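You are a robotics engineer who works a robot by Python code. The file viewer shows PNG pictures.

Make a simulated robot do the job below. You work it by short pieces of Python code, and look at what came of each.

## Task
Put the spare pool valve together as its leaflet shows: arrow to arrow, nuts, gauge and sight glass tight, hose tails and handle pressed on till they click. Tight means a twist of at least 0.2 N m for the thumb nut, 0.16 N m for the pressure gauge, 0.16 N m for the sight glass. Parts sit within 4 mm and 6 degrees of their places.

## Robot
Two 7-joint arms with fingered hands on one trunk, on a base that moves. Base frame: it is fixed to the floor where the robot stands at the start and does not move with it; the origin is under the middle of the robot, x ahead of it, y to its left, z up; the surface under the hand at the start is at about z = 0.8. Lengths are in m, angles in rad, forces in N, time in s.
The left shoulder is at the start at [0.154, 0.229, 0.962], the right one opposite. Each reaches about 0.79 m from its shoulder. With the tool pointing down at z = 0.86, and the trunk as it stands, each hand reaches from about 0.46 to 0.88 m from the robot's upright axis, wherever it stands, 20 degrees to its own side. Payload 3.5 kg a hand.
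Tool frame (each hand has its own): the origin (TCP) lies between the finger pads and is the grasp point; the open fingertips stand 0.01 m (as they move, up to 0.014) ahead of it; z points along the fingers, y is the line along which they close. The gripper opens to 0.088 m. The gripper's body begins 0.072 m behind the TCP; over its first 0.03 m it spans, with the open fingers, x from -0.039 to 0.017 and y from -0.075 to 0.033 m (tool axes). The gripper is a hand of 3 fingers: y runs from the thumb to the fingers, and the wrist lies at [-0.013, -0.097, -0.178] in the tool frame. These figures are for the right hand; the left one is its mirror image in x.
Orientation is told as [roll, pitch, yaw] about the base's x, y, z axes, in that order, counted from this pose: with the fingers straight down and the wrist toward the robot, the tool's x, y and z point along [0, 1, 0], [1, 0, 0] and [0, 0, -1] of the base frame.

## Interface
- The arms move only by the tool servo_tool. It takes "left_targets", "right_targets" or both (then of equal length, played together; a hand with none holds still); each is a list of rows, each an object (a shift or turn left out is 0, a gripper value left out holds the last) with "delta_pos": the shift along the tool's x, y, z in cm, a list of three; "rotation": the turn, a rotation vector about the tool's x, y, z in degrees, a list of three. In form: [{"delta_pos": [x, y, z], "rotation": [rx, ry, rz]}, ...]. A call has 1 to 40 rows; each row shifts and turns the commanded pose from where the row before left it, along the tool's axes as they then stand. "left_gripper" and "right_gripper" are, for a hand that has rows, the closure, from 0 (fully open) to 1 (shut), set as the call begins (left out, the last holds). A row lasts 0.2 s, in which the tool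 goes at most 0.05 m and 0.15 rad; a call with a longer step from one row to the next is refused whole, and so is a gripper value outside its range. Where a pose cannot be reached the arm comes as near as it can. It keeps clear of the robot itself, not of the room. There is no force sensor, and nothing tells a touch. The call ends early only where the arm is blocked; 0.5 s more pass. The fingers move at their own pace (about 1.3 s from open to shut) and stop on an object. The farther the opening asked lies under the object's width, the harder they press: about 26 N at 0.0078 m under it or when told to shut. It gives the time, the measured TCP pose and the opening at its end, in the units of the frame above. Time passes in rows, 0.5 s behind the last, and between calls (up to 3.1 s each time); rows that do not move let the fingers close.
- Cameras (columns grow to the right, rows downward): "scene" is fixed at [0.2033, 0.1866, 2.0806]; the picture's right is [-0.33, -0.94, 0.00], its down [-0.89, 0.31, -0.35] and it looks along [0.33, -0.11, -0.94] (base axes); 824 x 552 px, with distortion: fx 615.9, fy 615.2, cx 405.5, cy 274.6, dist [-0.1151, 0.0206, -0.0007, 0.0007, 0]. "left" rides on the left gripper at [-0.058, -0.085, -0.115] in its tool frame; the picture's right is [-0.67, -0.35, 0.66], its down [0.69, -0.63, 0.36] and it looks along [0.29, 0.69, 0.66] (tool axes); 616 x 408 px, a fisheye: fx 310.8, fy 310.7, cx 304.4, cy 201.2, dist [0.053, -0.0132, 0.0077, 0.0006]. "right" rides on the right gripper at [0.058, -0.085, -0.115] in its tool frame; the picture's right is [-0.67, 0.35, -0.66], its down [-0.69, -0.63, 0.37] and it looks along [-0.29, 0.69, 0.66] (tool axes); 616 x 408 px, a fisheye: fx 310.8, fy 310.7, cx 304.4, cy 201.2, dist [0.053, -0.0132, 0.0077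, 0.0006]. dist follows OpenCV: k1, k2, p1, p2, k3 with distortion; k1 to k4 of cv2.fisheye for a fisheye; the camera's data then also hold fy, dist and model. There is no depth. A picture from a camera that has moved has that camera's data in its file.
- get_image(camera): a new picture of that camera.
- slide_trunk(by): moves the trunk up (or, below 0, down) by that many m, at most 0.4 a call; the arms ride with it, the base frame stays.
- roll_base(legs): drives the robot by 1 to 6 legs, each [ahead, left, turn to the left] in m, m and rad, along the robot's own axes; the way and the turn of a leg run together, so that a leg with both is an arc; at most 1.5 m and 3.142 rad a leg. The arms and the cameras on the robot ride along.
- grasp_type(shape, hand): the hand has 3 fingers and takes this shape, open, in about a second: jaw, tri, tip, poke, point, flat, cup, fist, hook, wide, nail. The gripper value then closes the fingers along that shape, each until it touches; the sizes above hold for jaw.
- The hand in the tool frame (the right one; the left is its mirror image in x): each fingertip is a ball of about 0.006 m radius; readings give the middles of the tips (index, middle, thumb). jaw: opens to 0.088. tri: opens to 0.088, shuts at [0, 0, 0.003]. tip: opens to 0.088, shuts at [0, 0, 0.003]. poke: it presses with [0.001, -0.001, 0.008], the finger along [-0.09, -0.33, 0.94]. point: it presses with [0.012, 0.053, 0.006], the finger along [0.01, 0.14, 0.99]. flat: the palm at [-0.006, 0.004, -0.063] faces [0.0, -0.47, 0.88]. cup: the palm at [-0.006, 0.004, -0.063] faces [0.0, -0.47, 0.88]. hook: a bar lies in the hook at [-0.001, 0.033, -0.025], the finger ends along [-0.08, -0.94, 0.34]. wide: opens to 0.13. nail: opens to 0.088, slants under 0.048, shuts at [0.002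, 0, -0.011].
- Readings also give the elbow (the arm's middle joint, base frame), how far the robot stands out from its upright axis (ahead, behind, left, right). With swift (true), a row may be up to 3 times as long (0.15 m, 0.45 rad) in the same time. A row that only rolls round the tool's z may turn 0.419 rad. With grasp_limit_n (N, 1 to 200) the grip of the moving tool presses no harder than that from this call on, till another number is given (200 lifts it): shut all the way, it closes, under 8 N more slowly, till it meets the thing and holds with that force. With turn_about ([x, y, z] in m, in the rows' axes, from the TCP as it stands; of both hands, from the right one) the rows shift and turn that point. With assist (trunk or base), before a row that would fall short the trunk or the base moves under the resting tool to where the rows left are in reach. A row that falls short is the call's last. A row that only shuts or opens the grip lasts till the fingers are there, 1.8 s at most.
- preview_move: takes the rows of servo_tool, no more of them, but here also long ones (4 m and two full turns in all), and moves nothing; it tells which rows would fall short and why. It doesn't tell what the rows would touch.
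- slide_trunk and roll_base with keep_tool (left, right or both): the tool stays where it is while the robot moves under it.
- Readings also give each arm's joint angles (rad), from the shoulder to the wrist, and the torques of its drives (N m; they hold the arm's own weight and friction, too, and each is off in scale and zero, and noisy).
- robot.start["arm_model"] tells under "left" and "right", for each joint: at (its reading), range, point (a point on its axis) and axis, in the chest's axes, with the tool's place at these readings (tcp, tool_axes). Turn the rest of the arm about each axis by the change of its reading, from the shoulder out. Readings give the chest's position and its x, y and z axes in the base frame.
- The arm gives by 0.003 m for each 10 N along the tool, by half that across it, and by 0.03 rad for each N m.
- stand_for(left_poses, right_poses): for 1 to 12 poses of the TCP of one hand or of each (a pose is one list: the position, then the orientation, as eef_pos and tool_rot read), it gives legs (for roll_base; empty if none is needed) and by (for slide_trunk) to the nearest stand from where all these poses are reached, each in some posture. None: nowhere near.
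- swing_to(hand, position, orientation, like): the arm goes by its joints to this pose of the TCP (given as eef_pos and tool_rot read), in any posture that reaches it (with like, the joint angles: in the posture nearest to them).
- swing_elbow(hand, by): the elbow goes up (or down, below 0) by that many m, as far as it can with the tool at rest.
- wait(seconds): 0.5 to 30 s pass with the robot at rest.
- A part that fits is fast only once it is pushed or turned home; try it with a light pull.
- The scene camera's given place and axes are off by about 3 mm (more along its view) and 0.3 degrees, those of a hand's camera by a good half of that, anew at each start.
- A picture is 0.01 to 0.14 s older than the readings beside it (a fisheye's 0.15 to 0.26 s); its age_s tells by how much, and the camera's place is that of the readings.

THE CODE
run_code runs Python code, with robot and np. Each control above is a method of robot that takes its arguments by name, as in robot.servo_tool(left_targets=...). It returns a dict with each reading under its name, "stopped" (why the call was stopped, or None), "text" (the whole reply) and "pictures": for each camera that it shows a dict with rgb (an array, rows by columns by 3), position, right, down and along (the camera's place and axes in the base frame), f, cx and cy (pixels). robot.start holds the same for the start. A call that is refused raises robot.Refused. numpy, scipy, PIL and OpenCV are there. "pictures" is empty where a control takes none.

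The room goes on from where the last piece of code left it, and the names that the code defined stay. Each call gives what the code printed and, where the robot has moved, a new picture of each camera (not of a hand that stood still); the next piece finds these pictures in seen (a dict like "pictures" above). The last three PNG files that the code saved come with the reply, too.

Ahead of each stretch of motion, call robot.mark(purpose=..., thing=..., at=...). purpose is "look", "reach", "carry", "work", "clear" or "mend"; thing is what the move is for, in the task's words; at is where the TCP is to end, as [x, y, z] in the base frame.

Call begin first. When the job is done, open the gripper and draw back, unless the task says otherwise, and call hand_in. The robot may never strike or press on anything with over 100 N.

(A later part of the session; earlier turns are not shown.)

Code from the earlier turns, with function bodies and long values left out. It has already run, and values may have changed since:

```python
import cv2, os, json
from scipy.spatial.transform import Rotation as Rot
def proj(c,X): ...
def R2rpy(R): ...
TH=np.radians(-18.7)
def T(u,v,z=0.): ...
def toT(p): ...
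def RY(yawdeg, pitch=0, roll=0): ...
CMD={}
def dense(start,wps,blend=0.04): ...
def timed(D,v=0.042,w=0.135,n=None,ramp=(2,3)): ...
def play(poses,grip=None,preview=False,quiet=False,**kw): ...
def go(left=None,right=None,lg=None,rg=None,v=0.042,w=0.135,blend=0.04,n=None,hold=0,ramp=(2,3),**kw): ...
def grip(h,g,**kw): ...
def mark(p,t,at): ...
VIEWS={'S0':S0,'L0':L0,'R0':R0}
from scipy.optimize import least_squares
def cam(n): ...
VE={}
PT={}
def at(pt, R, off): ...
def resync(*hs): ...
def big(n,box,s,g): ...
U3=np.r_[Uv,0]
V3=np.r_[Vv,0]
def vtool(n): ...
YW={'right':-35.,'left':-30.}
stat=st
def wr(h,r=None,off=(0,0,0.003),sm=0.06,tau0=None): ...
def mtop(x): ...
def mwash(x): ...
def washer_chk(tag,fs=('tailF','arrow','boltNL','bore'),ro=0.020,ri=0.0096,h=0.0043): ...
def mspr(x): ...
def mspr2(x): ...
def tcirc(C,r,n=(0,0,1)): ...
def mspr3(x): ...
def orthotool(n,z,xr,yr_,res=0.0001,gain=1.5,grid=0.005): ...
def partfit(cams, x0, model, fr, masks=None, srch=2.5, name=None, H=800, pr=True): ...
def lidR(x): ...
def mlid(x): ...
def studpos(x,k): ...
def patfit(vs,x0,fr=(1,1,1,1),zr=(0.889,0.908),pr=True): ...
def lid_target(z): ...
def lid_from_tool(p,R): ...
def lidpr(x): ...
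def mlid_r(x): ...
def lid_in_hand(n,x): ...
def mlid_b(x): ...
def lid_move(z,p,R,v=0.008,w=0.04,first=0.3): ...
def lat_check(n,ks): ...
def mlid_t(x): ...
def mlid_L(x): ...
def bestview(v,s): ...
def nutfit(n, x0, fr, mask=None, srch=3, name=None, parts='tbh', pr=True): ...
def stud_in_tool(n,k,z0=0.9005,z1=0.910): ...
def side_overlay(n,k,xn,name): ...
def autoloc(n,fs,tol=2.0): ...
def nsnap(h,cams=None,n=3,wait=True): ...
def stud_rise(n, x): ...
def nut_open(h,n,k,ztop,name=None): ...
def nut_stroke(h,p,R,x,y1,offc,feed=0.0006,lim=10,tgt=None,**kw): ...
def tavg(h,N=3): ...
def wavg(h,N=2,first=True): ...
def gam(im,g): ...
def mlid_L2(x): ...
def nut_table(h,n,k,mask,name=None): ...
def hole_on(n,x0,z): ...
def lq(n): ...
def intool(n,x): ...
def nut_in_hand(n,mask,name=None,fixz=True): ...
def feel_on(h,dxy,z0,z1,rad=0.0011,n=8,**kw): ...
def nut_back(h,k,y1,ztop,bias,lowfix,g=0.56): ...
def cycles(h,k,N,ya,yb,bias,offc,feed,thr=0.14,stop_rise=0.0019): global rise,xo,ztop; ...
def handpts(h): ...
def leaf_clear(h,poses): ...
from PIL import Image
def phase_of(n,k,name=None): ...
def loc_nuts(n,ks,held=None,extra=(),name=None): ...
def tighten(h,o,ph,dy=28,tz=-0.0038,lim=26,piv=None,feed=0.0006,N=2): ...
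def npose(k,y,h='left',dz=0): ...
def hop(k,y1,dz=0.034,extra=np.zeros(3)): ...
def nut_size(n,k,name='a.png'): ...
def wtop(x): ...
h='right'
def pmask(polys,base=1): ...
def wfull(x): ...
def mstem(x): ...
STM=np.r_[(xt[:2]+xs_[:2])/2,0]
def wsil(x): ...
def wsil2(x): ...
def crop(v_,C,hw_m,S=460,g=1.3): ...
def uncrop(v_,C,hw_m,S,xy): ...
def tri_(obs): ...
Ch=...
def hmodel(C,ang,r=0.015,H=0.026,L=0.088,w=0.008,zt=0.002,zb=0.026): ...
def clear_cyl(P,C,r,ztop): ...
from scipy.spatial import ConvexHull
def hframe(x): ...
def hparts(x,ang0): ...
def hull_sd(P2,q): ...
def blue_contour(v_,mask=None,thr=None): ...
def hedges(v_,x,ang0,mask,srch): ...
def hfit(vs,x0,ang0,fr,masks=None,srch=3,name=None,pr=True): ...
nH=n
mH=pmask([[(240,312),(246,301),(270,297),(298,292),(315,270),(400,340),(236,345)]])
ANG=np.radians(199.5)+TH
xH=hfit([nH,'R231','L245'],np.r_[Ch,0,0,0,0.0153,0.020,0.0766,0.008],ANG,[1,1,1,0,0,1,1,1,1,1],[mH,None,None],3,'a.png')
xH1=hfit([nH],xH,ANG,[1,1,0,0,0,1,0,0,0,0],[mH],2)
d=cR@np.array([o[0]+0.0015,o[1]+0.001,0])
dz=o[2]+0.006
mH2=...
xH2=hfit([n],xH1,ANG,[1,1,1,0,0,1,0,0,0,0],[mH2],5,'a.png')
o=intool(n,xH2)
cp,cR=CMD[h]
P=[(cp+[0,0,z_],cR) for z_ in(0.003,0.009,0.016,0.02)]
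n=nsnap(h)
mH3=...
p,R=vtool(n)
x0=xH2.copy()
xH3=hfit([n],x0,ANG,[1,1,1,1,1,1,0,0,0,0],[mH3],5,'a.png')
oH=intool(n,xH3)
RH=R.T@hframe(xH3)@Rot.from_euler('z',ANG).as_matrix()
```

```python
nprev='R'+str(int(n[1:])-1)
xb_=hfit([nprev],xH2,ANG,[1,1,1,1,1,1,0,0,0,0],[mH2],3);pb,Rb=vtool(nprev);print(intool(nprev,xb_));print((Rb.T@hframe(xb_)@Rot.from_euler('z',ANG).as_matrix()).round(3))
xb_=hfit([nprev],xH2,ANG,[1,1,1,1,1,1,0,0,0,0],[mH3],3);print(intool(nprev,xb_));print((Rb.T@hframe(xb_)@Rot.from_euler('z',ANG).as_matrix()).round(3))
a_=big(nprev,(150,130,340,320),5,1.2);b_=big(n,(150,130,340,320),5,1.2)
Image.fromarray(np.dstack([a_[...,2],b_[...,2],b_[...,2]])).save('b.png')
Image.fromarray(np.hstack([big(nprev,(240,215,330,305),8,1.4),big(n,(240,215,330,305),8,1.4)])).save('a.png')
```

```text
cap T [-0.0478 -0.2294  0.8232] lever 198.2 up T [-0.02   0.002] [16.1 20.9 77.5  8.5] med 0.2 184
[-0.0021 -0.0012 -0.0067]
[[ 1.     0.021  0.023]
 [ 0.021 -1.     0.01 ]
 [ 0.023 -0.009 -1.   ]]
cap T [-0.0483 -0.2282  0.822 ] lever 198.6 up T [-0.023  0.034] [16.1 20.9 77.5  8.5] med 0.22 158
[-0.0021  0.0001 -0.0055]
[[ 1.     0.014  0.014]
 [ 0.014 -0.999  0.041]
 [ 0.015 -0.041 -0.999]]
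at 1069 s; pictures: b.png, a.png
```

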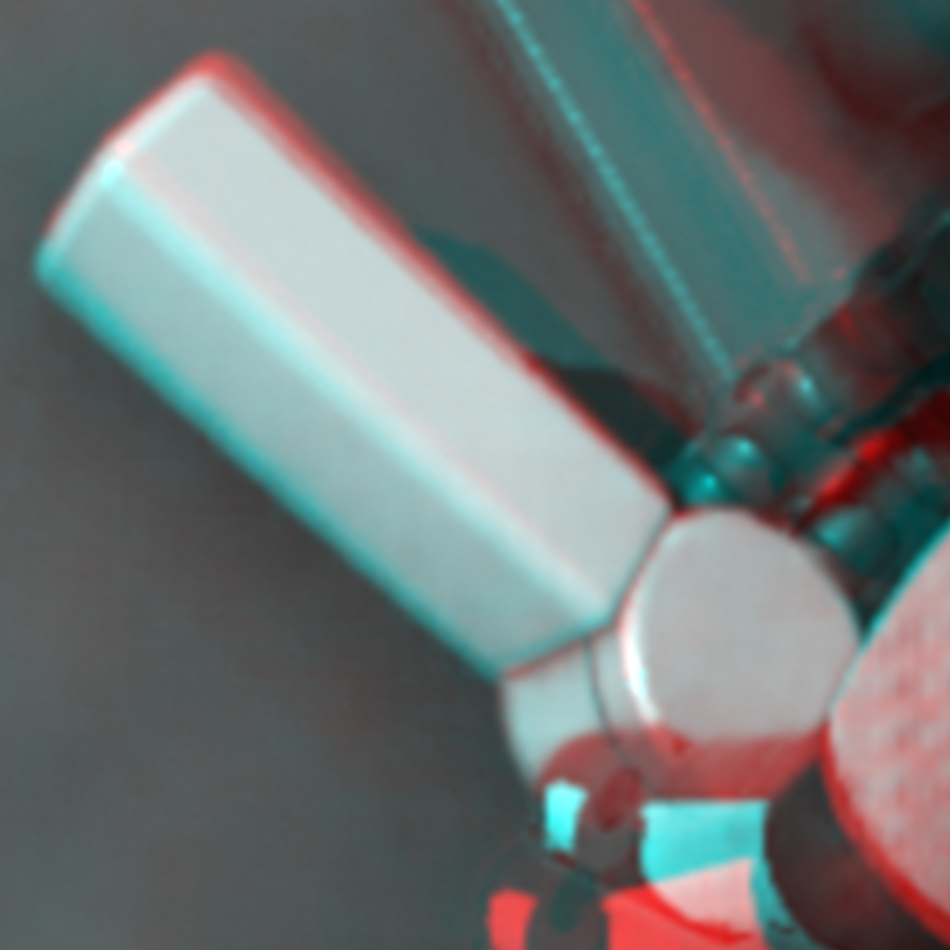

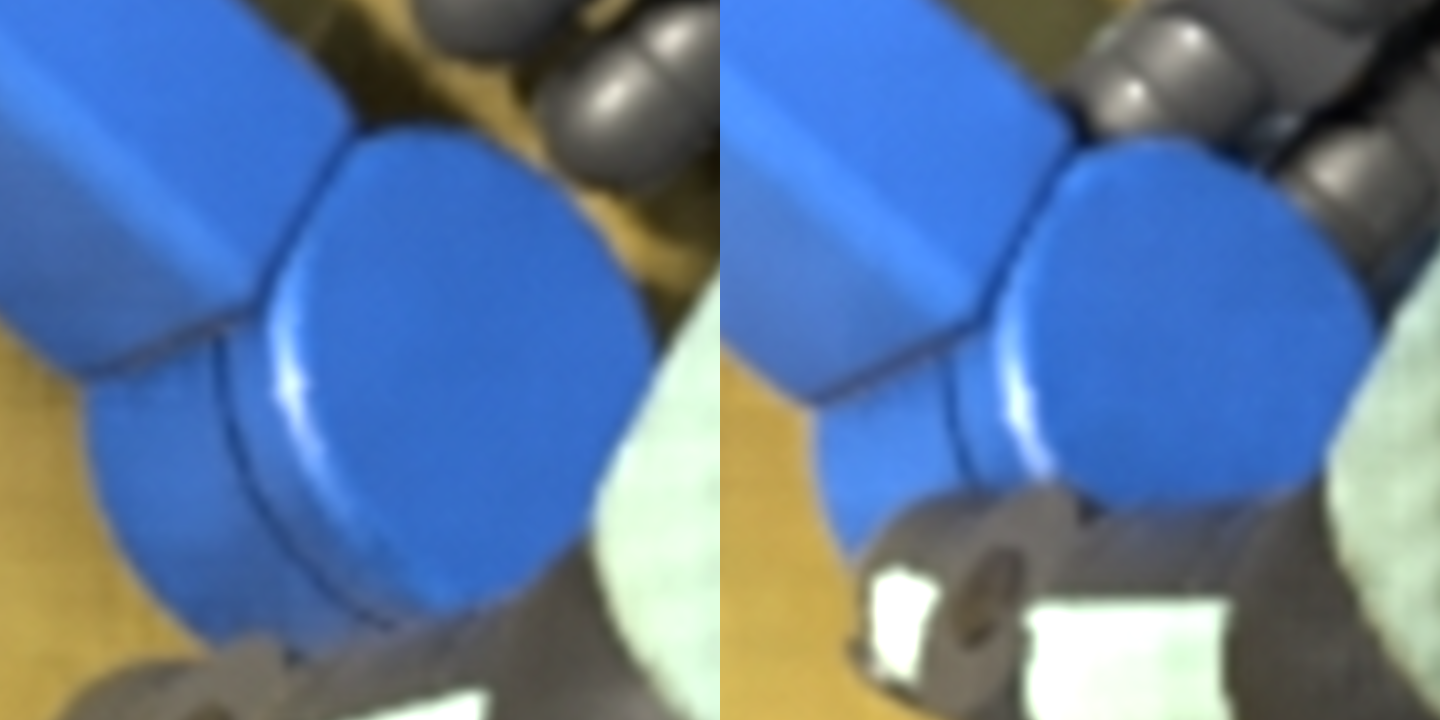

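```python
Rz=lambda a:Rot.from_euler('z',a).as_matrix()
B_=(Rb.T@Rz(np.radians(199.1)+TH)).T@(Rb.T@hframe(xb_)@Rz(ANG));RHc=RH@B_.T;print(RHc.round(3))
oHc=oH-(intool(nprev,xb_)-intool(nprev,xH2));print(oHc)
ANGT=np.radians(179.8)+TH;Rt=Rz(ANGT)@RHc.T
resync(h);cp,cR=CMD[h];ph=at(STM+[0,0,0.9635],Rt,oHc);print(toT(ph),np.degrees(R2rpy(Rt)).round(1))
P=timed(dense(CMD[h],[(cp+[0,0,0.05],RY(100)),(T(-0.045,-0.215,0.968),RY(90)),(ph+[0,0,0.012]-0.035*V3,Rt),(ph,Rt)],0.04),0.034,0.11,None,(2,4))
r=play({h:P+[(ph-[0,0,0.014],Rt),(ph-[0,0,0.034],Rt)]},preview=True);print(leaf_clear(h,P),clear_cyl(P,PT['tailR'],0.022,0.912),[toT(p_).round(3).tolist() for p_,_ in P])
```

```text
[[ 0.998  0.013  0.059]
 [ 0.01  -0.999  0.051]
 [ 0.06  -0.05  -0.997]]
[-0.0024 -0.0013 -0.0068]
[-0.0074 -0.0013  0.9569] [ 3.4 -2.9 71.7]
15 rows: every row is in reach
right fingertips at the last pose, as now bent (base frame): [[0.521, 0.098, 0.921], [0.536, 0.095, 0.92], [0.515, 0.063, 0.92]]
(np.float64(0.207), 0, 8) 0.026 [[-0.052, -0.229, 0.848], [-0.052, -0.228, 0.871], [-0.05, -0.225, 0.904], [-0.047, -0.22, 0.938], [-0.042, -0.199, 0.963], [-0.035, -0.167, 0.968], [-0.028, -0.134, 0.968], [-0.021, -0.1, 0.969], [-0.014, -0.067, 0.969], [-0.009, -0.041, 0.967], [-0.008, -0.021, 0.963], [-0.007, -0.008, 0.959], [-0.007, -0.001, 0.957]]
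at 1069 s; pictures: scene
```

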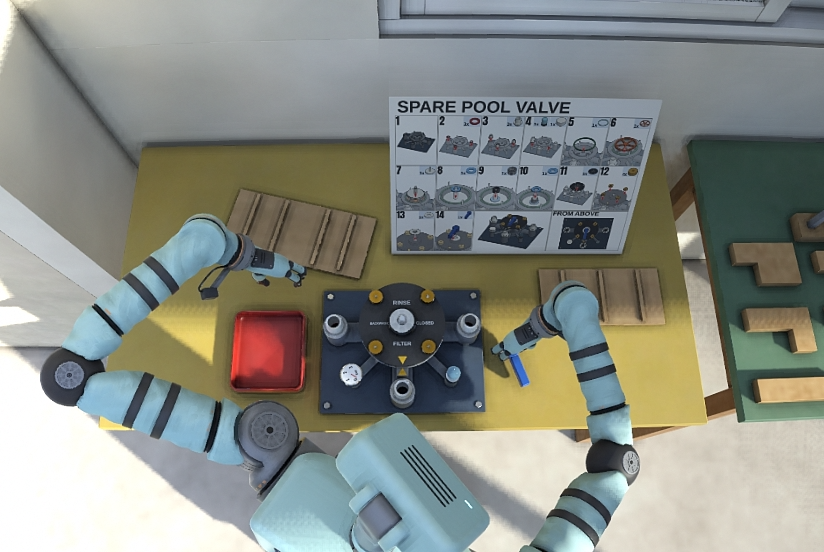

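```python
mark('carry','handle',ph);r=play({h:P});YW[h]=90;stat(h)
n=nsnap(h,'RLS');nL='L'+n[1:]
Image.fromarray(np.hstack([crop(n,STM+[0,0,0.94]-0.03*U3,0.075,700,1.3),crop(nL,STM+[0,0,0.94]-0.03*U3,0.075,700,1.5)])).save('b.png')
```

```text
t 1072.6 stopped None
right p [0.5215 0.0811 0.9565] T [-0.0067 -0.0021] rpyT [ 3.3 -2.9 90.4] dev mm [ 0.4 -1.  -0.4] deg [-0.02 -0.08  0.07] w 0.0219
   q [ 1.731  0.169 -0.89   1.168  2.386 -1.752 -0.271] elb [0.2417, -0.0983, 1.0528] tau [15.91, 4.12, 8.22, 1.09, 0.26, 0.32, -0.02]
yaw 90 tau [15.91, 4.12, 8.22, 1.09, 0.26, 0.32, -0.02] dev [ 0.4 -1.  -0.4] tips [[5.4, 15.9], [-9.9, 18.8], [-0.3, -19.3]]
at 1073 s; pictures: scene, right, b.png
```

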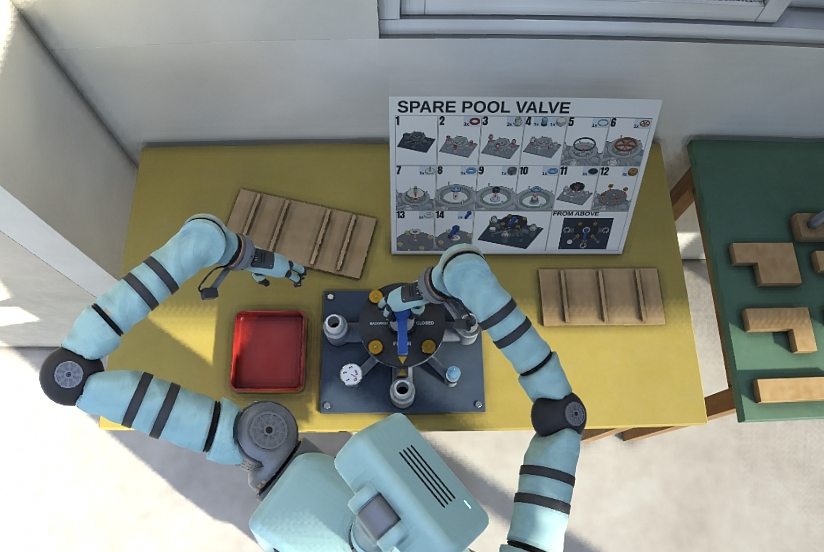

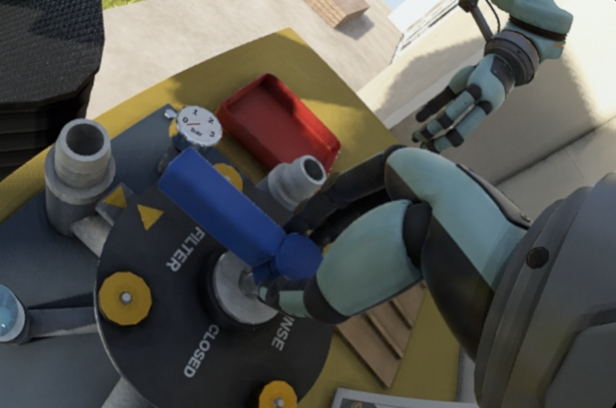

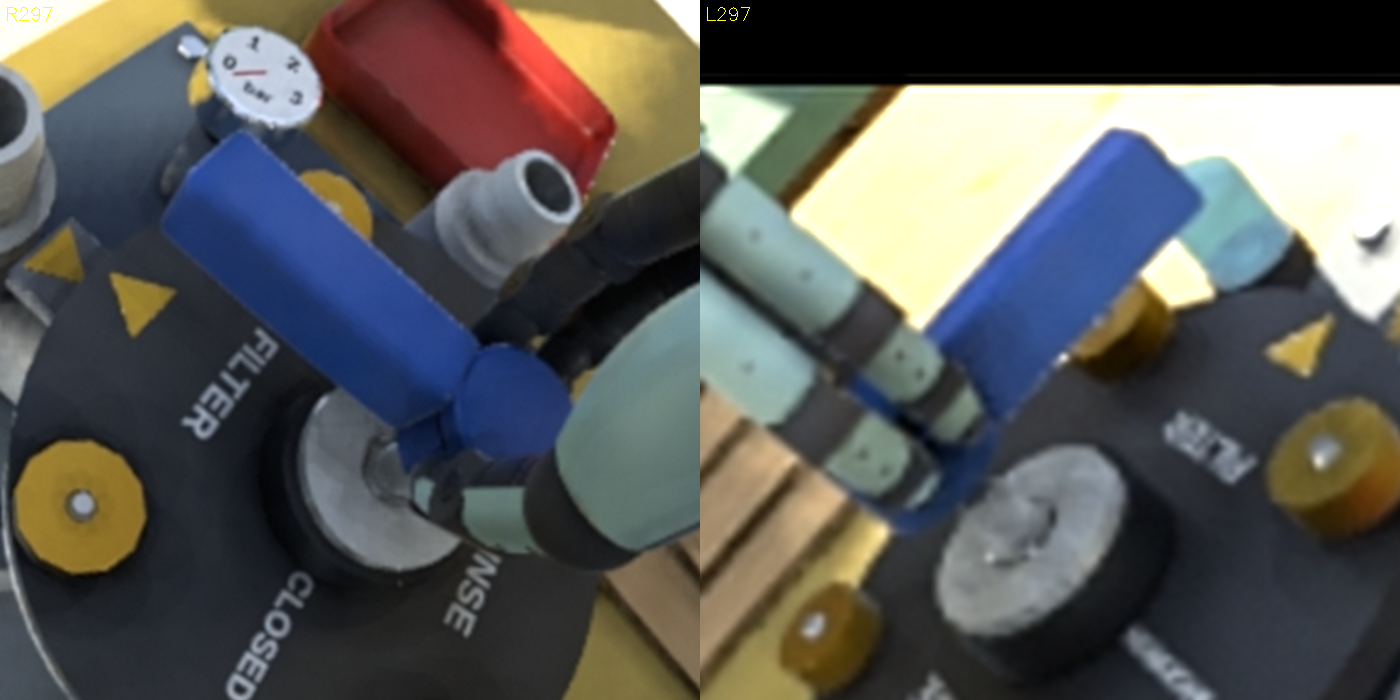

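```python
p,R,X=loc_nuts(n,['NR','FR'],None,extra=['tailL','boltNL'])
pl,Rl,Xl=loc_nuts(nL,['NL','FL'],None,extra=['tailL','boltNL','boltFL'])
uvc=proj(cam(nL),STM+[0,0,0.94]-0.03*U3);print(uvc)
def uncropL(xy):return uncrop(nL,STM+[0,0,0.94]-0.03*U3,0.075,700,np.array(xy)-[700,0])
mL=pmask([[uncropL(q) for q in[(700,120),(790,190),(940,320),(1000,400),(990,440),(950,470),(940,520),(880,530),(700,450)]]])
mH4=mH3.copy()
x0=np.r_[p+R@oHc,0,0,0,xH[6:]]
xa=hfit([n],x0,ANGT,[1,1,1,1,1,1,0,0,0,0],[mH4],3)
xb=hfit([n,nL],x0,ANGT,[1,1,1,1,1,1,0,0,0,0],[mH4,mL],3,'a.png')
for x_ in(x0,xa,xb):
    Rm=hframe(x_);print('socket mouth T',toT(x_[:3]-0.0209*Rm[:,2]).round(4),'stem',toT(STM)[:2])
```

```text
R297 corr [ 0.8 -1.7  1.4] [-0.1   0.05 -0.01] {'nNR': 0.2, 'nFR': 0.2, 'tailL': 0.4, 'boltNL': 0.2}
  tool [0.522  0.0819 0.9566] [-0.0064 -0.0013]
R297 corr [ 0.8 -1.7  1.4] [-0.11  0.05 -0.  ] {'nNR': 0.2, 'nFR': 0.1, 'tailL': 0.4, 'boltNL': 0.2}
  tool [0.522  0.0818 0.9566] [-0.0064 -0.0013]
nut top T [-0.0568 -0.0545  0.9127] tool [ 0.0482 -0.0548  0.0444] n tool [ 0.059  0.045 -0.997] [13.1  3.1  9.4] phase 25.0 (from tool y 13.3) contrast 123 med 0.22 179
nut top T [ 0.0468 -0.0549  0.9127] tool [-0.0552 -0.0559  0.0382] n tool [ 0.059  0.045 -0.997] [13.1  3.1  9.4] phase 6.0 (from tool y -5.7) contrast 49 med 0.16 95
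L297 corr [-0.2 -1.5 -2.7] [0.07 0.01 0.1 ] {'nNL': 0.5, 'nFL': 0.1, 'tailL': 0.3, 'boltNL': 1.4, 'boltFL': 0.4}
  tool [0.6516 0.2764 0.9837] [0.054  0.2245]
L297 corr [-0.2 -1.5 -2.7] [0.06 0.01 0.09] {'nNL': 0.5, 'nFL': 0.1, 'tailL': 0.3, 'boltNL': 1.4, 'boltFL': 0.4}
  tool [0.6516 0.2764 0.9836] [0.054  0.2245]
nut top T [-0.0562  0.0498  0.9127] tool [-0.114   0.172   0.0715] n tool [ 0.005  0.006 -1.   ] [13.1  3.1  9.4] phase 12.5 (from tool y 0.0) contrast 20 med 0.23 169
nut top T [0.0471 0.0491 0.9127] tool [-0.0108  0.1748  0.072 ] n tool [ 0.005  0.006 -1.   ] [13.1  3.1  9.4] phase 28.5 (from tool y -14.0) contrast 36 med 0.23 165
[322.4136  52.3618]
cap T [-0.0035 -0.0018  0.9628] lever 179.9 up T [-0.015  0.056] [16.1 20.9 77.5  8.5] med 0.22 156
cap T [-0.003  -0.0026  0.9629] lever 181.3 up T [ 0.017 -0.01 ] [16.1 20.9 77.5  8.5] med 0.26 230
socket mouth T [-0.0036 -0.0029  0.9423] stem [-0.0045 -0.003 ]
socket mouth T [-0.0032 -0.003   0.942 ] stem [-0.0045 -0.003 ]
socket mouth T [-0.0033 -0.0024  0.942 ] stem [-0.0045 -0.003 ]
at 1073 s; pictures: a.png
```

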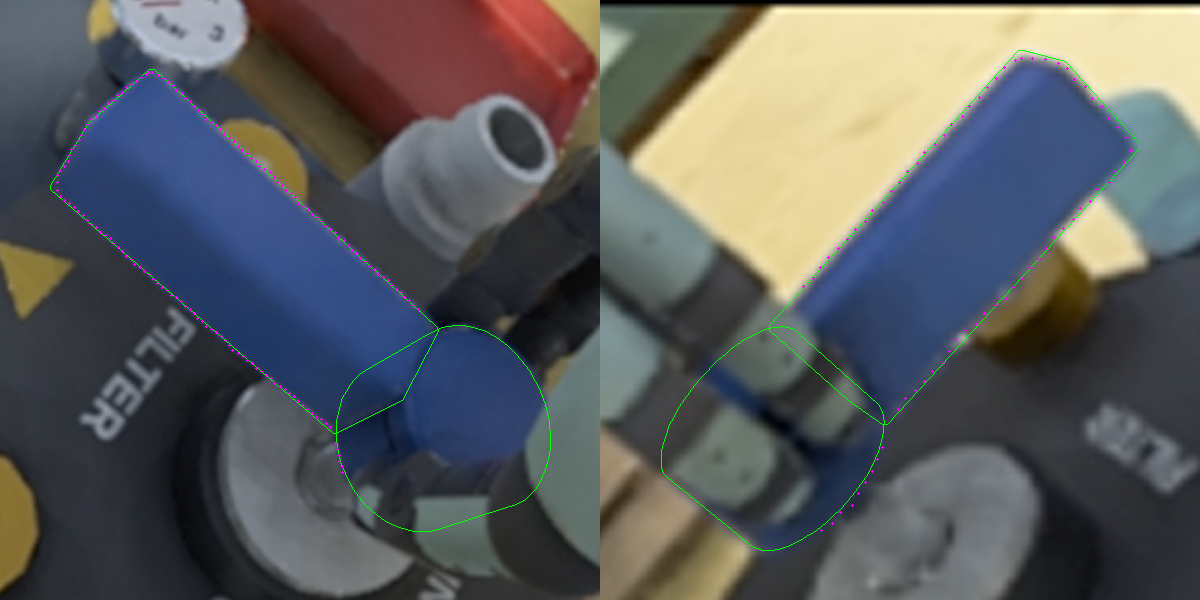

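```python
def hstate(name='a.png',useL=True):
    global n,nL,p,R,xb
    n=nsnap('right','RL');nL='L'+n[1:]
    import io,contextlib
    with contextlib.redirect_stdout(io.StringIO()):
        p,R,X=loc_nuts(n,['NR'],None,extra=['tailL','boltNL','tailF']);VE[nL]=VE['L297']
    x0=np.r_[p+R@oHc,0,0,0,xH[6:]];print('tool T',toT(p).round(4),'cap if unslipped',toT(x0[:3]).round(4))
    return x0
resync(h);cp,cR=CMD[h];d=-0.0011*U3-0.0003*V3
P=[(cp+d-[0,0,z_],cR) for z_ in(0.002,0.0055,0.009,0.0115,0.0135,0.0148)]
mark('carry','handle',P[-1][0]);r=play({h:P});wr(h);stat(h)
x0=hstate()
xa=hfit([n],x0,ANGT,[1,1,1,1,1,1,0,0,0,0],[mH4],3,'a.png');print(intool(n,xa))
Image.fromarray(np.hstack([crop(n,STM+[0,0,0.93]-0.02*U3,0.06,700,1.3),crop(nL,STM+[0,0,0.93]-0.02*U3,0.06,700,1.5)])).save('b.png')
```

```text
t 1074.6 stopped None
right p [0.5193 0.0808 0.9417] T [-0.0087 -0.0031] rpyT [ 3.3 -2.9 90.4] dev mm [-0.9  0.3  0.1] deg [ 0.12 -0.11 -0.03] w 0.0219
   q [ 1.698  0.168 -0.899  1.187  2.354 -1.735 -0.284] elb [0.2376, -0.0989, 1.0407] tau [16.47, 3.16, 8.49, 1.26, 0.36, 0.24, -0.05]
  F [-0.4 -0.   0.9] Ftool [ 0.5 -0.1 -0.8] M [-0.01  0.01  0.06] sdMz 0.06 chi2 [3.8]
yaw 90 tau [16.47, 3.16, 8.49, 1.26, 0.36, 0.24, -0.05] dev [-0.9  0.3  0.1] tips [[5.4, 15.9], [-9.9, 18.8], [-0.3, -19.3]]
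tool T [-0.0078 -0.002   0.9416] cap if unslipped [-0.0049 -0.0036  0.9482]
cap T [-0.0047 -0.003   0.9482] lever 179.9 up T [-0.013  0.052] [16.1 20.9 77.5  8.5] med 0.23 153
[-0.0026 -0.0007 -0.0068]
at 1075 s; pictures: scene, right, a.png, b.png
```

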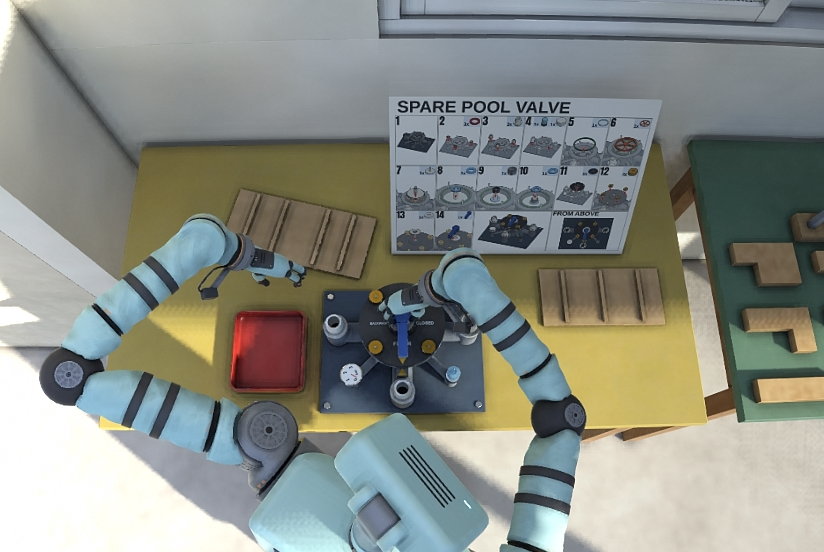

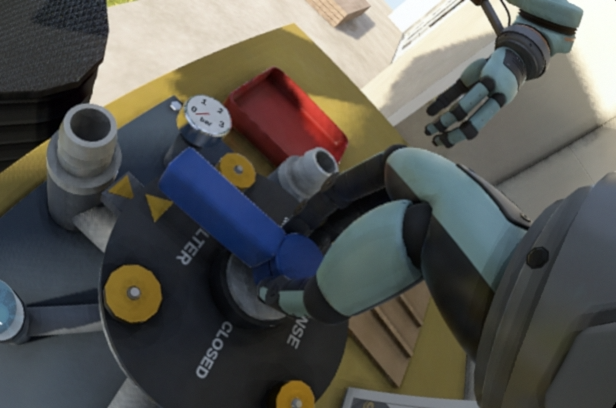

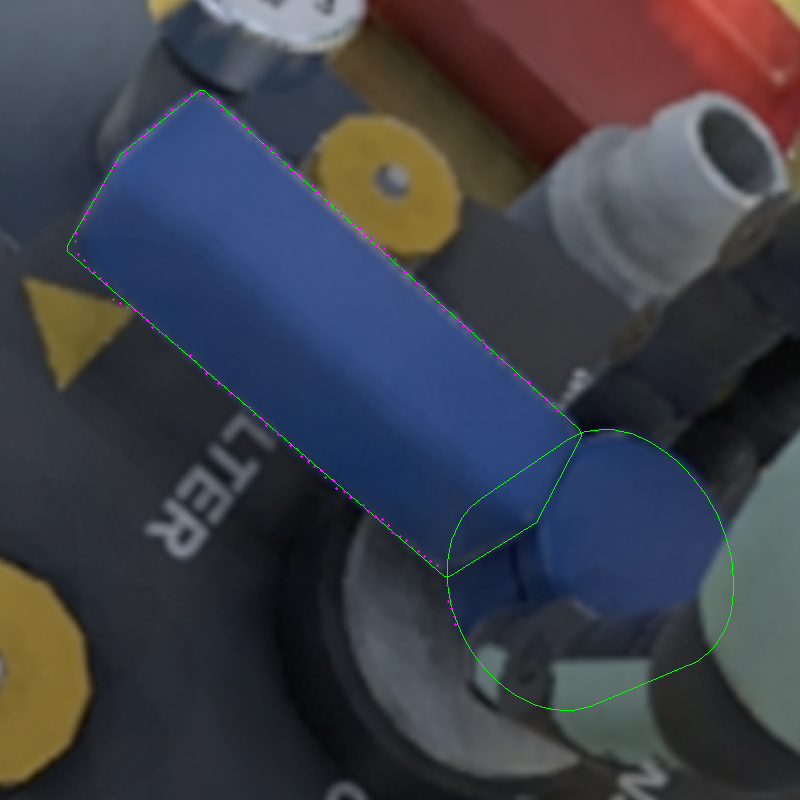

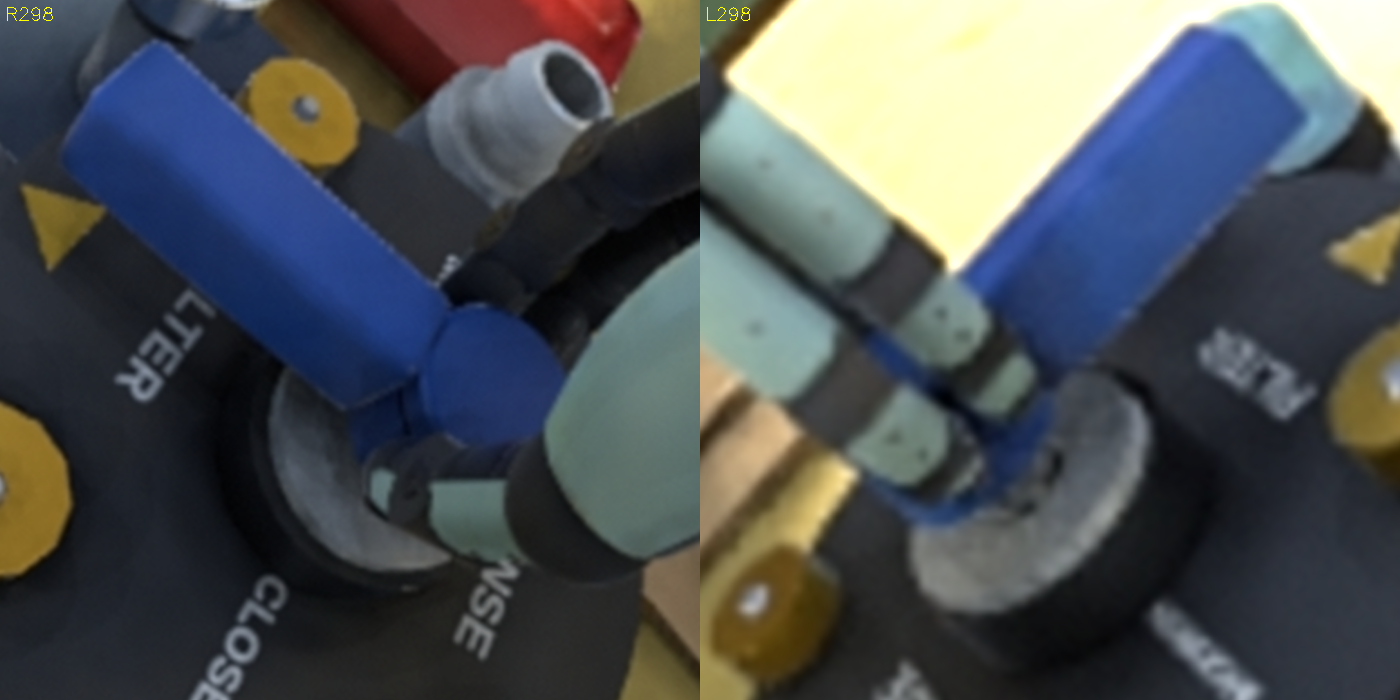

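```python
cp,cR=CMD[h];P=[(cp-[0,0,z_],cR) for z_ in(0.001,0.0035,0.006,0.0085,0.0105,0.012)]
mark('work','handle',P[-1][0]);r=play({h:P},{h:1.0},grasp_limit_n=26);wr(h);stat(h)
x0=hstate()
xa=hfit([n],x0,ANGT,[1,1,1,1,1,1,0,0,0,0],[mH4],4,'a.png');print(intool(n,xa))
Image.fromarray(np.hstack([crop(n,STM+[0,0,0.93]-0.02*U3,0.06,700,1.3),crop(nL,STM+[0,0,0.93]-0.02*U3,0.06,700,1.5)])).save('b.png')
```

```text
t 1076.8 stopped None
right p [0.5189 0.0827 0.9317] T [-0.0096 -0.0015] rpyT [ 3.5 -2.9 90.5] dev mm [-1.3  2.2  2.1] deg [0.17 0.05 0.04] w 0.0176
   q [ 1.677  0.161 -0.906  1.187  2.337 -1.724 -0.298] elb [0.2362, -0.098, 1.0355] tau [14.45, 4.92, 6.76, 0.22, -0.99, 0.27, -0.22]
  F [ 5.7 -1.7 -4.6] Ftool [-6.2 -0.   4.3] M [ 0.01 -0.01 -0.07] sdMz 0.06 chi2 [5.1]
yaw 90 tau [14.45, 4.92, 6.76, 0.22, -0.99, 0.27, -0.22] dev [-1.3  2.2  2.1] tips [[6.1, 10.4], [-5.9, 17.5], [2.9, -16.5]]
tool T [-0.0093 -0.001   0.9312] cap if unslipped [-0.0065 -0.0026  0.9378]
cap T [-0.0036  0.0039  0.9421] lever 183.1 up T [-0.005  0.494] [16.1 20.9 77.5  8.5] med 0.6 54
[-0.0051  0.0054 -0.011 ]
at 1077 s; pictures: scene, right, a.png, b.png
```

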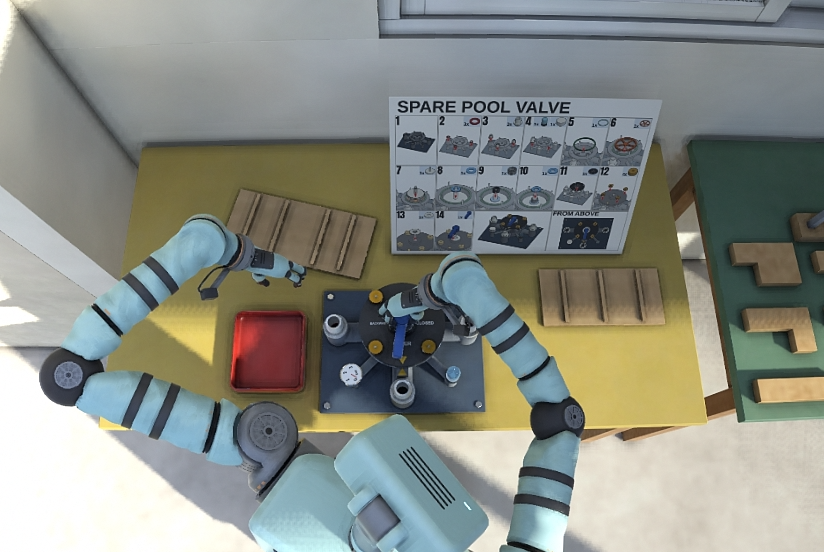

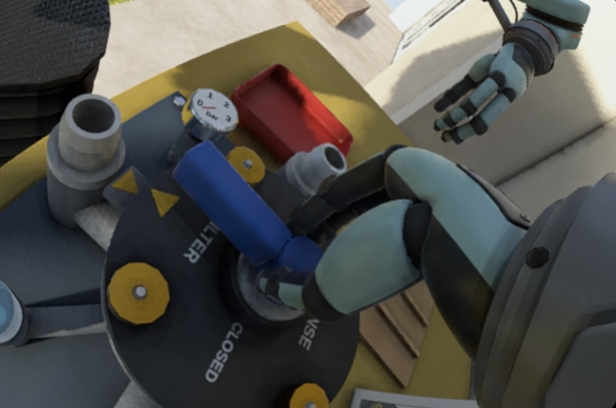

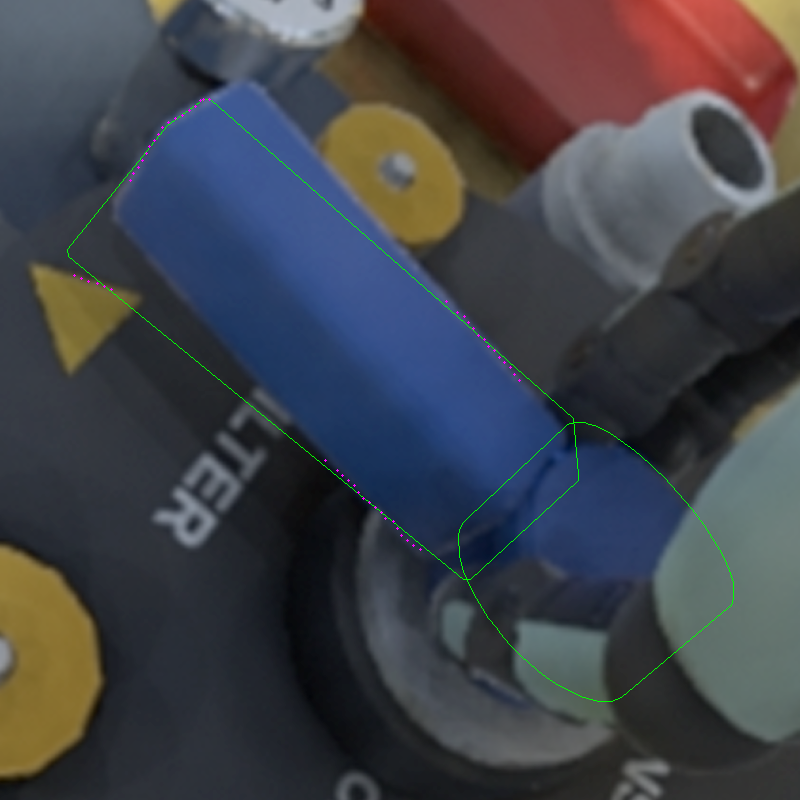

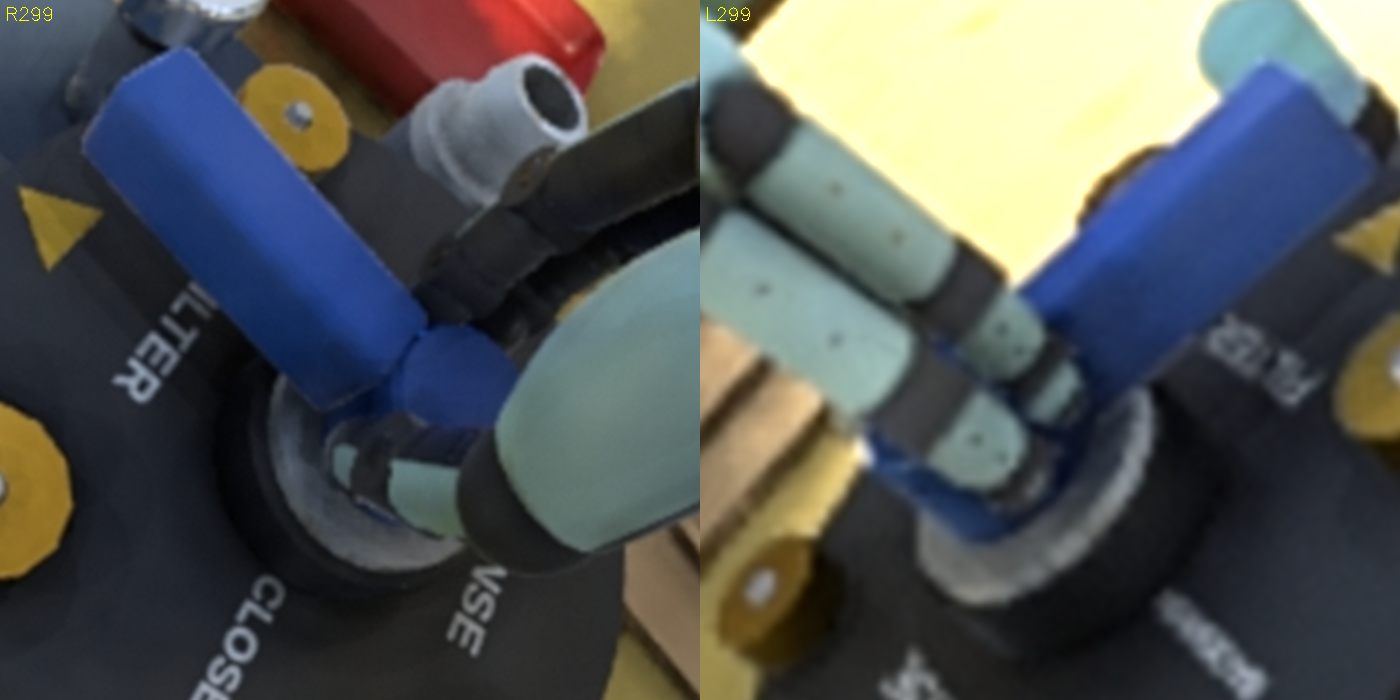

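```python
mH5=pmask([[(243,300),(250,274),(272,268),(298,270),(312,264),(322,250),(400,200),(400,340),(236,345)],[(280,228),(286,195),(340,180),(340,258),(315,256),(300,244)]])
mL5=pmask([[uncrop(nL,STM+[0,0,0.93]-0.02*U3,0.06,700,np.array(q)-[700,0]) for q in[(700,20),(800,110),(1010,270),(1090,380),(1090,420),(1060,500),(1020,520),(870,430),(700,330)]]])
best=None
for a_ in(168,172,176):
    x0=np.r_[STM+[0,0,0.9415],0,0,np.radians(a_-179.8)/20,xH[6:]]
    xa=hfit([n,nL],x0,ANGT,[0,0,1,0,0,1,0,0,0,0],[mH5,mL5],5)
xa=hfit([n,nL],xa,ANGT,[1,1,1,1,1,1,0,0,0,0],[mH5,mL5],3,'a.png');print(intool(n,xa))
```

```text
cap T [-0.0045 -0.003   0.9399] lever 173.3 up T [0. 0.] [16.1 20.9 77.5  8.5] med 0.55 208
cap T [-0.0045 -0.003   0.9399] lever 173.3 up T [0. 0.] [16.1 20.9 77.5  8.5] med 0.53 207
cap T [-0.0045 -0.003   0.9399] lever 173.3 up T [0. 0.] [16.1 20.9 77.5  8.5] med 0.55 204
cap T [-0.0043 -0.0045  0.9402] lever 172.1 up T [-0.003 -0.019] [16.1 20.9 77.5  8.5] med 0.28 208
[-0.0044 -0.0031 -0.0095]
at 1077 s; pictures: a.png
```

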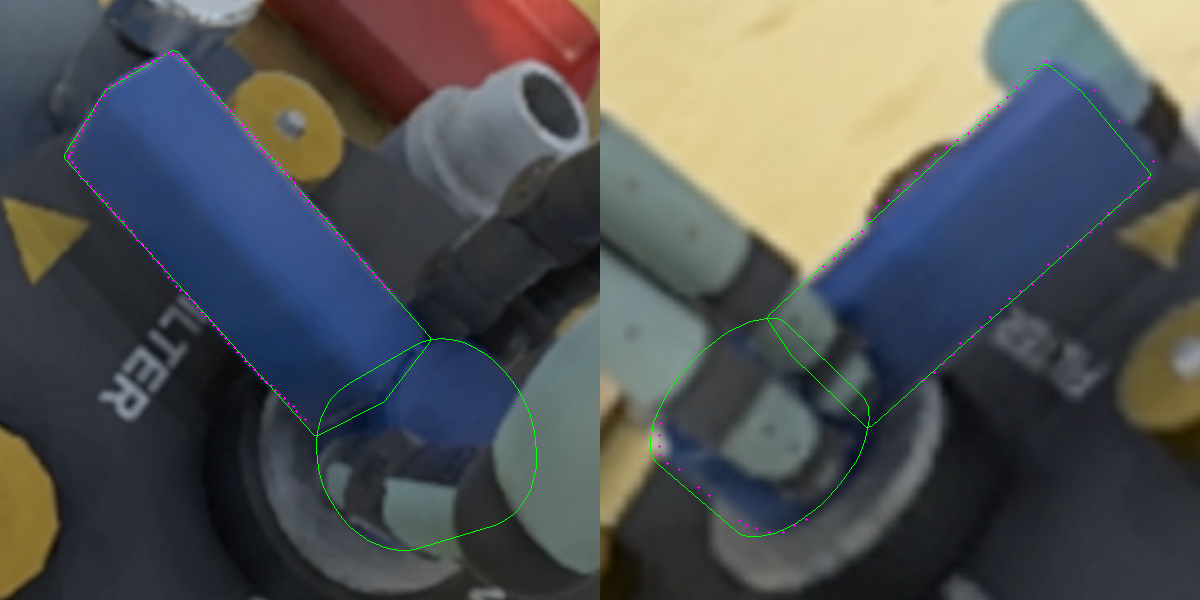

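```python
cp,cR=CMD[h];A=STM.copy()
def about(pose,a,dz=0,dxy=np.zeros(3)):
    Q=Rz(np.radians(a));return (A+Q@(pose[0]-A)+[0,0,dz]+dxy,Q@pose[1])
P=[about((cp,cR),a_,z_) for a_,z_ in((0,0.0015),(2,0.003),(5,0.0035),(7.3,0.0035))]
mark('work','handle',P[-1][0]);r=play({h:P},{h:1.0},grasp_limit_n=13);wr(h);stat(h)
x0=hstate();x0=np.r_[STM+[0,0,0.9415],0,0,0,xH[6:]]
xa=hfit([n,nL],x0,ANGT,[0,0,1,0,0,1,0,0,0,0],[mH5,mL5],5)
xa=hfit([n,nL],xa,ANGT,[1,1,1,1,1,1,0,0,0,0],[mH5,mL5],3,'a.png');print(intool(n,xa))
```

```text
t 1078.5 stopped None
right p [0.5186 0.081  0.9314] T [-0.0094 -0.0032] rpyT [ 3.6 -2.6 97.4] dev mm [-1.5  0.9 -1.7] deg [-0.1   0.24 -0.32] w 0.0181
   q [ 1.705  0.122 -0.899  1.094  2.428 -1.833 -0.387] elb [0.2447, -0.0876, 1.0415] tau [16.94, 5.83, 8.69, 0.44, -0.73, 0.27, -0.27]
  F [ 5.5 -3.9  1.4] Ftool [-6.  -2.7 -1.9] M [-0.02 -0.    0.04] sdMz 0.06 chi2 [1.2]
yaw 90 tau [16.94, 5.83, 8.69, 0.44, -0.73, 0.27, -0.27] dev [-1.5  0.9 -1.7] tips [[3.7, 11.9], [-9.0, 17.1], [2.9, -16.5]]
tool T [-0.0098 -0.0016  0.9325] cap if unslipped [-0.0067 -0.0029  0.9391]
cap T [-0.0045 -0.003   0.9405] lever 175.3 up T [0. 0.] [16.1 20.9 77.5  8.5] med 0.47 203
cap T [-0.0041 -0.0044  0.9405] lever 174.2 up T [ 0.003 -0.017] [16.1 20.9 77.5  8.5] med 0.24 202
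[-0.0048 -0.0031 -0.0085]
at 1079 s; pictures: scene, right, a.png
```

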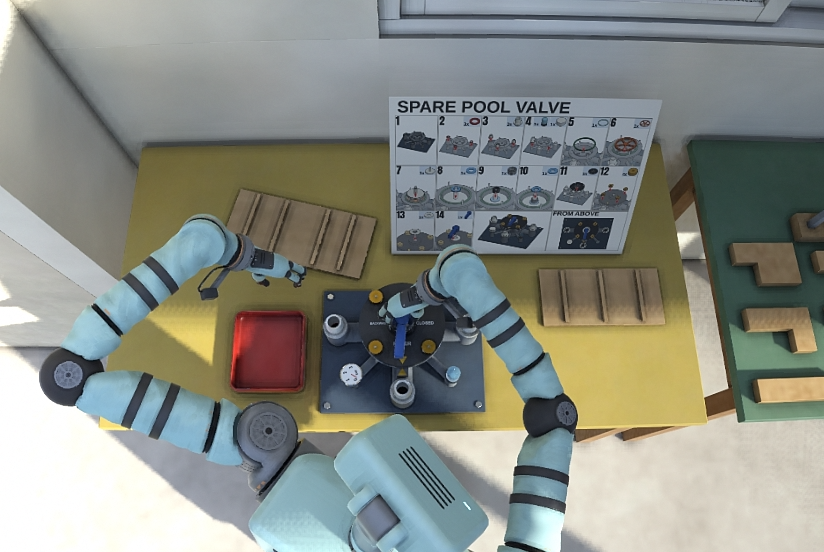

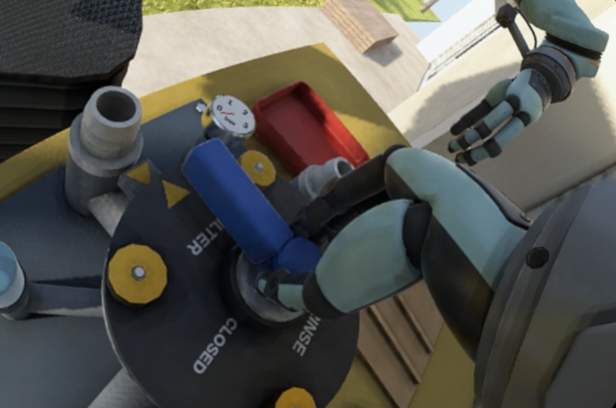

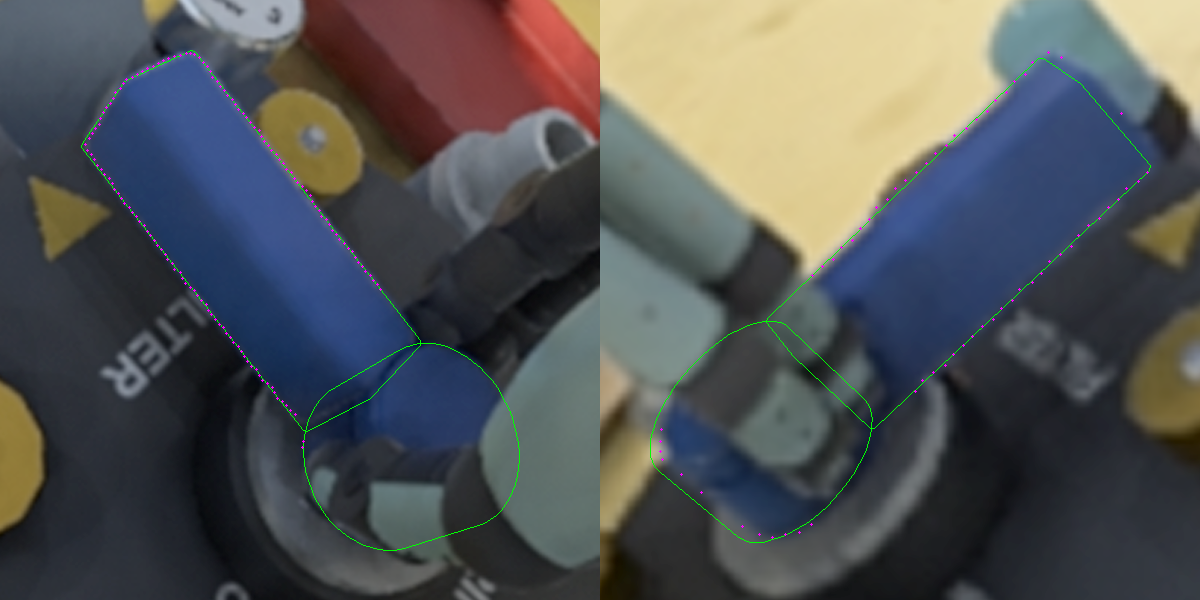

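```python
cp,cR=CMD[h];dxy=np.array([-0.0012,0.0009,0])
P=[about((cp,cR),6*f,-0.0006*f,dxy*f) for f in(0.3,0.7,1)]
mark('work','handle',P[-1][0]);r=play({h:P});wr(h);stat(h)
x0=hstate();x0=np.r_[STM+[0,0,0.9405],0,0,0,xH[6:]]
xa=hfit([n,nL],x0,ANGT,[0,0,1,0,0,1,0,0,0,0],[mH5,mL5],5)
xa=hfit([n,nL],xa,ANGT,[1,1,1,1,1,1,0,0,0,0],[mH5,mL5],3,'a.png');print(intool(n,xa))
```

```text
t 1079.8 stopped None
right p [0.517  0.0819 0.9327] T [-0.0112 -0.0028] rpyT [  3.5  -2.6 103.5] dev mm [-1.9  1.2  0.2] deg [-0.13  0.12 -0.25] w 0.0182
   q [ 1.728  0.087 -0.895  1.023  2.499 -1.925 -0.454] elb [0.2521, -0.0771, 1.0447] tau [16.95, 3.28, 8.26, 1.27, -0.02, 0.9, -0.27]
  F [6.6 1.  0.4] Ftool [-6.4  1.6 -0.7] M [-0.01  0.    0.07] sdMz 0.06 chi2 [0.7]
yaw 90 tau [16.95, 3.28, 8.26, 1.27, -0.02, 0.9, -0.27] dev [-1.9  1.2  0.2] tips [[4.5, 11.2], [-7.8, 17.6], [0.1, -16.1]]
tool T [-0.0115 -0.0015  0.932 ] cap if unslipped [-0.0083 -0.0024  0.9386]
cap T [-0.0045 -0.003   0.9402] lever 185.3 up T [0. 0.] [16.1 20.9 77.5  8.5] med 0.4 207
cap T [-0.0041 -0.0037  0.9401] lever 184.8 up T [ 0.008 -0.011] [16.1 20.9 77.5  8.5] med 0.26 205
[-0.0061 -0.0035 -0.0087]
at 1080 s; pictures: scene, right, a.png
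```

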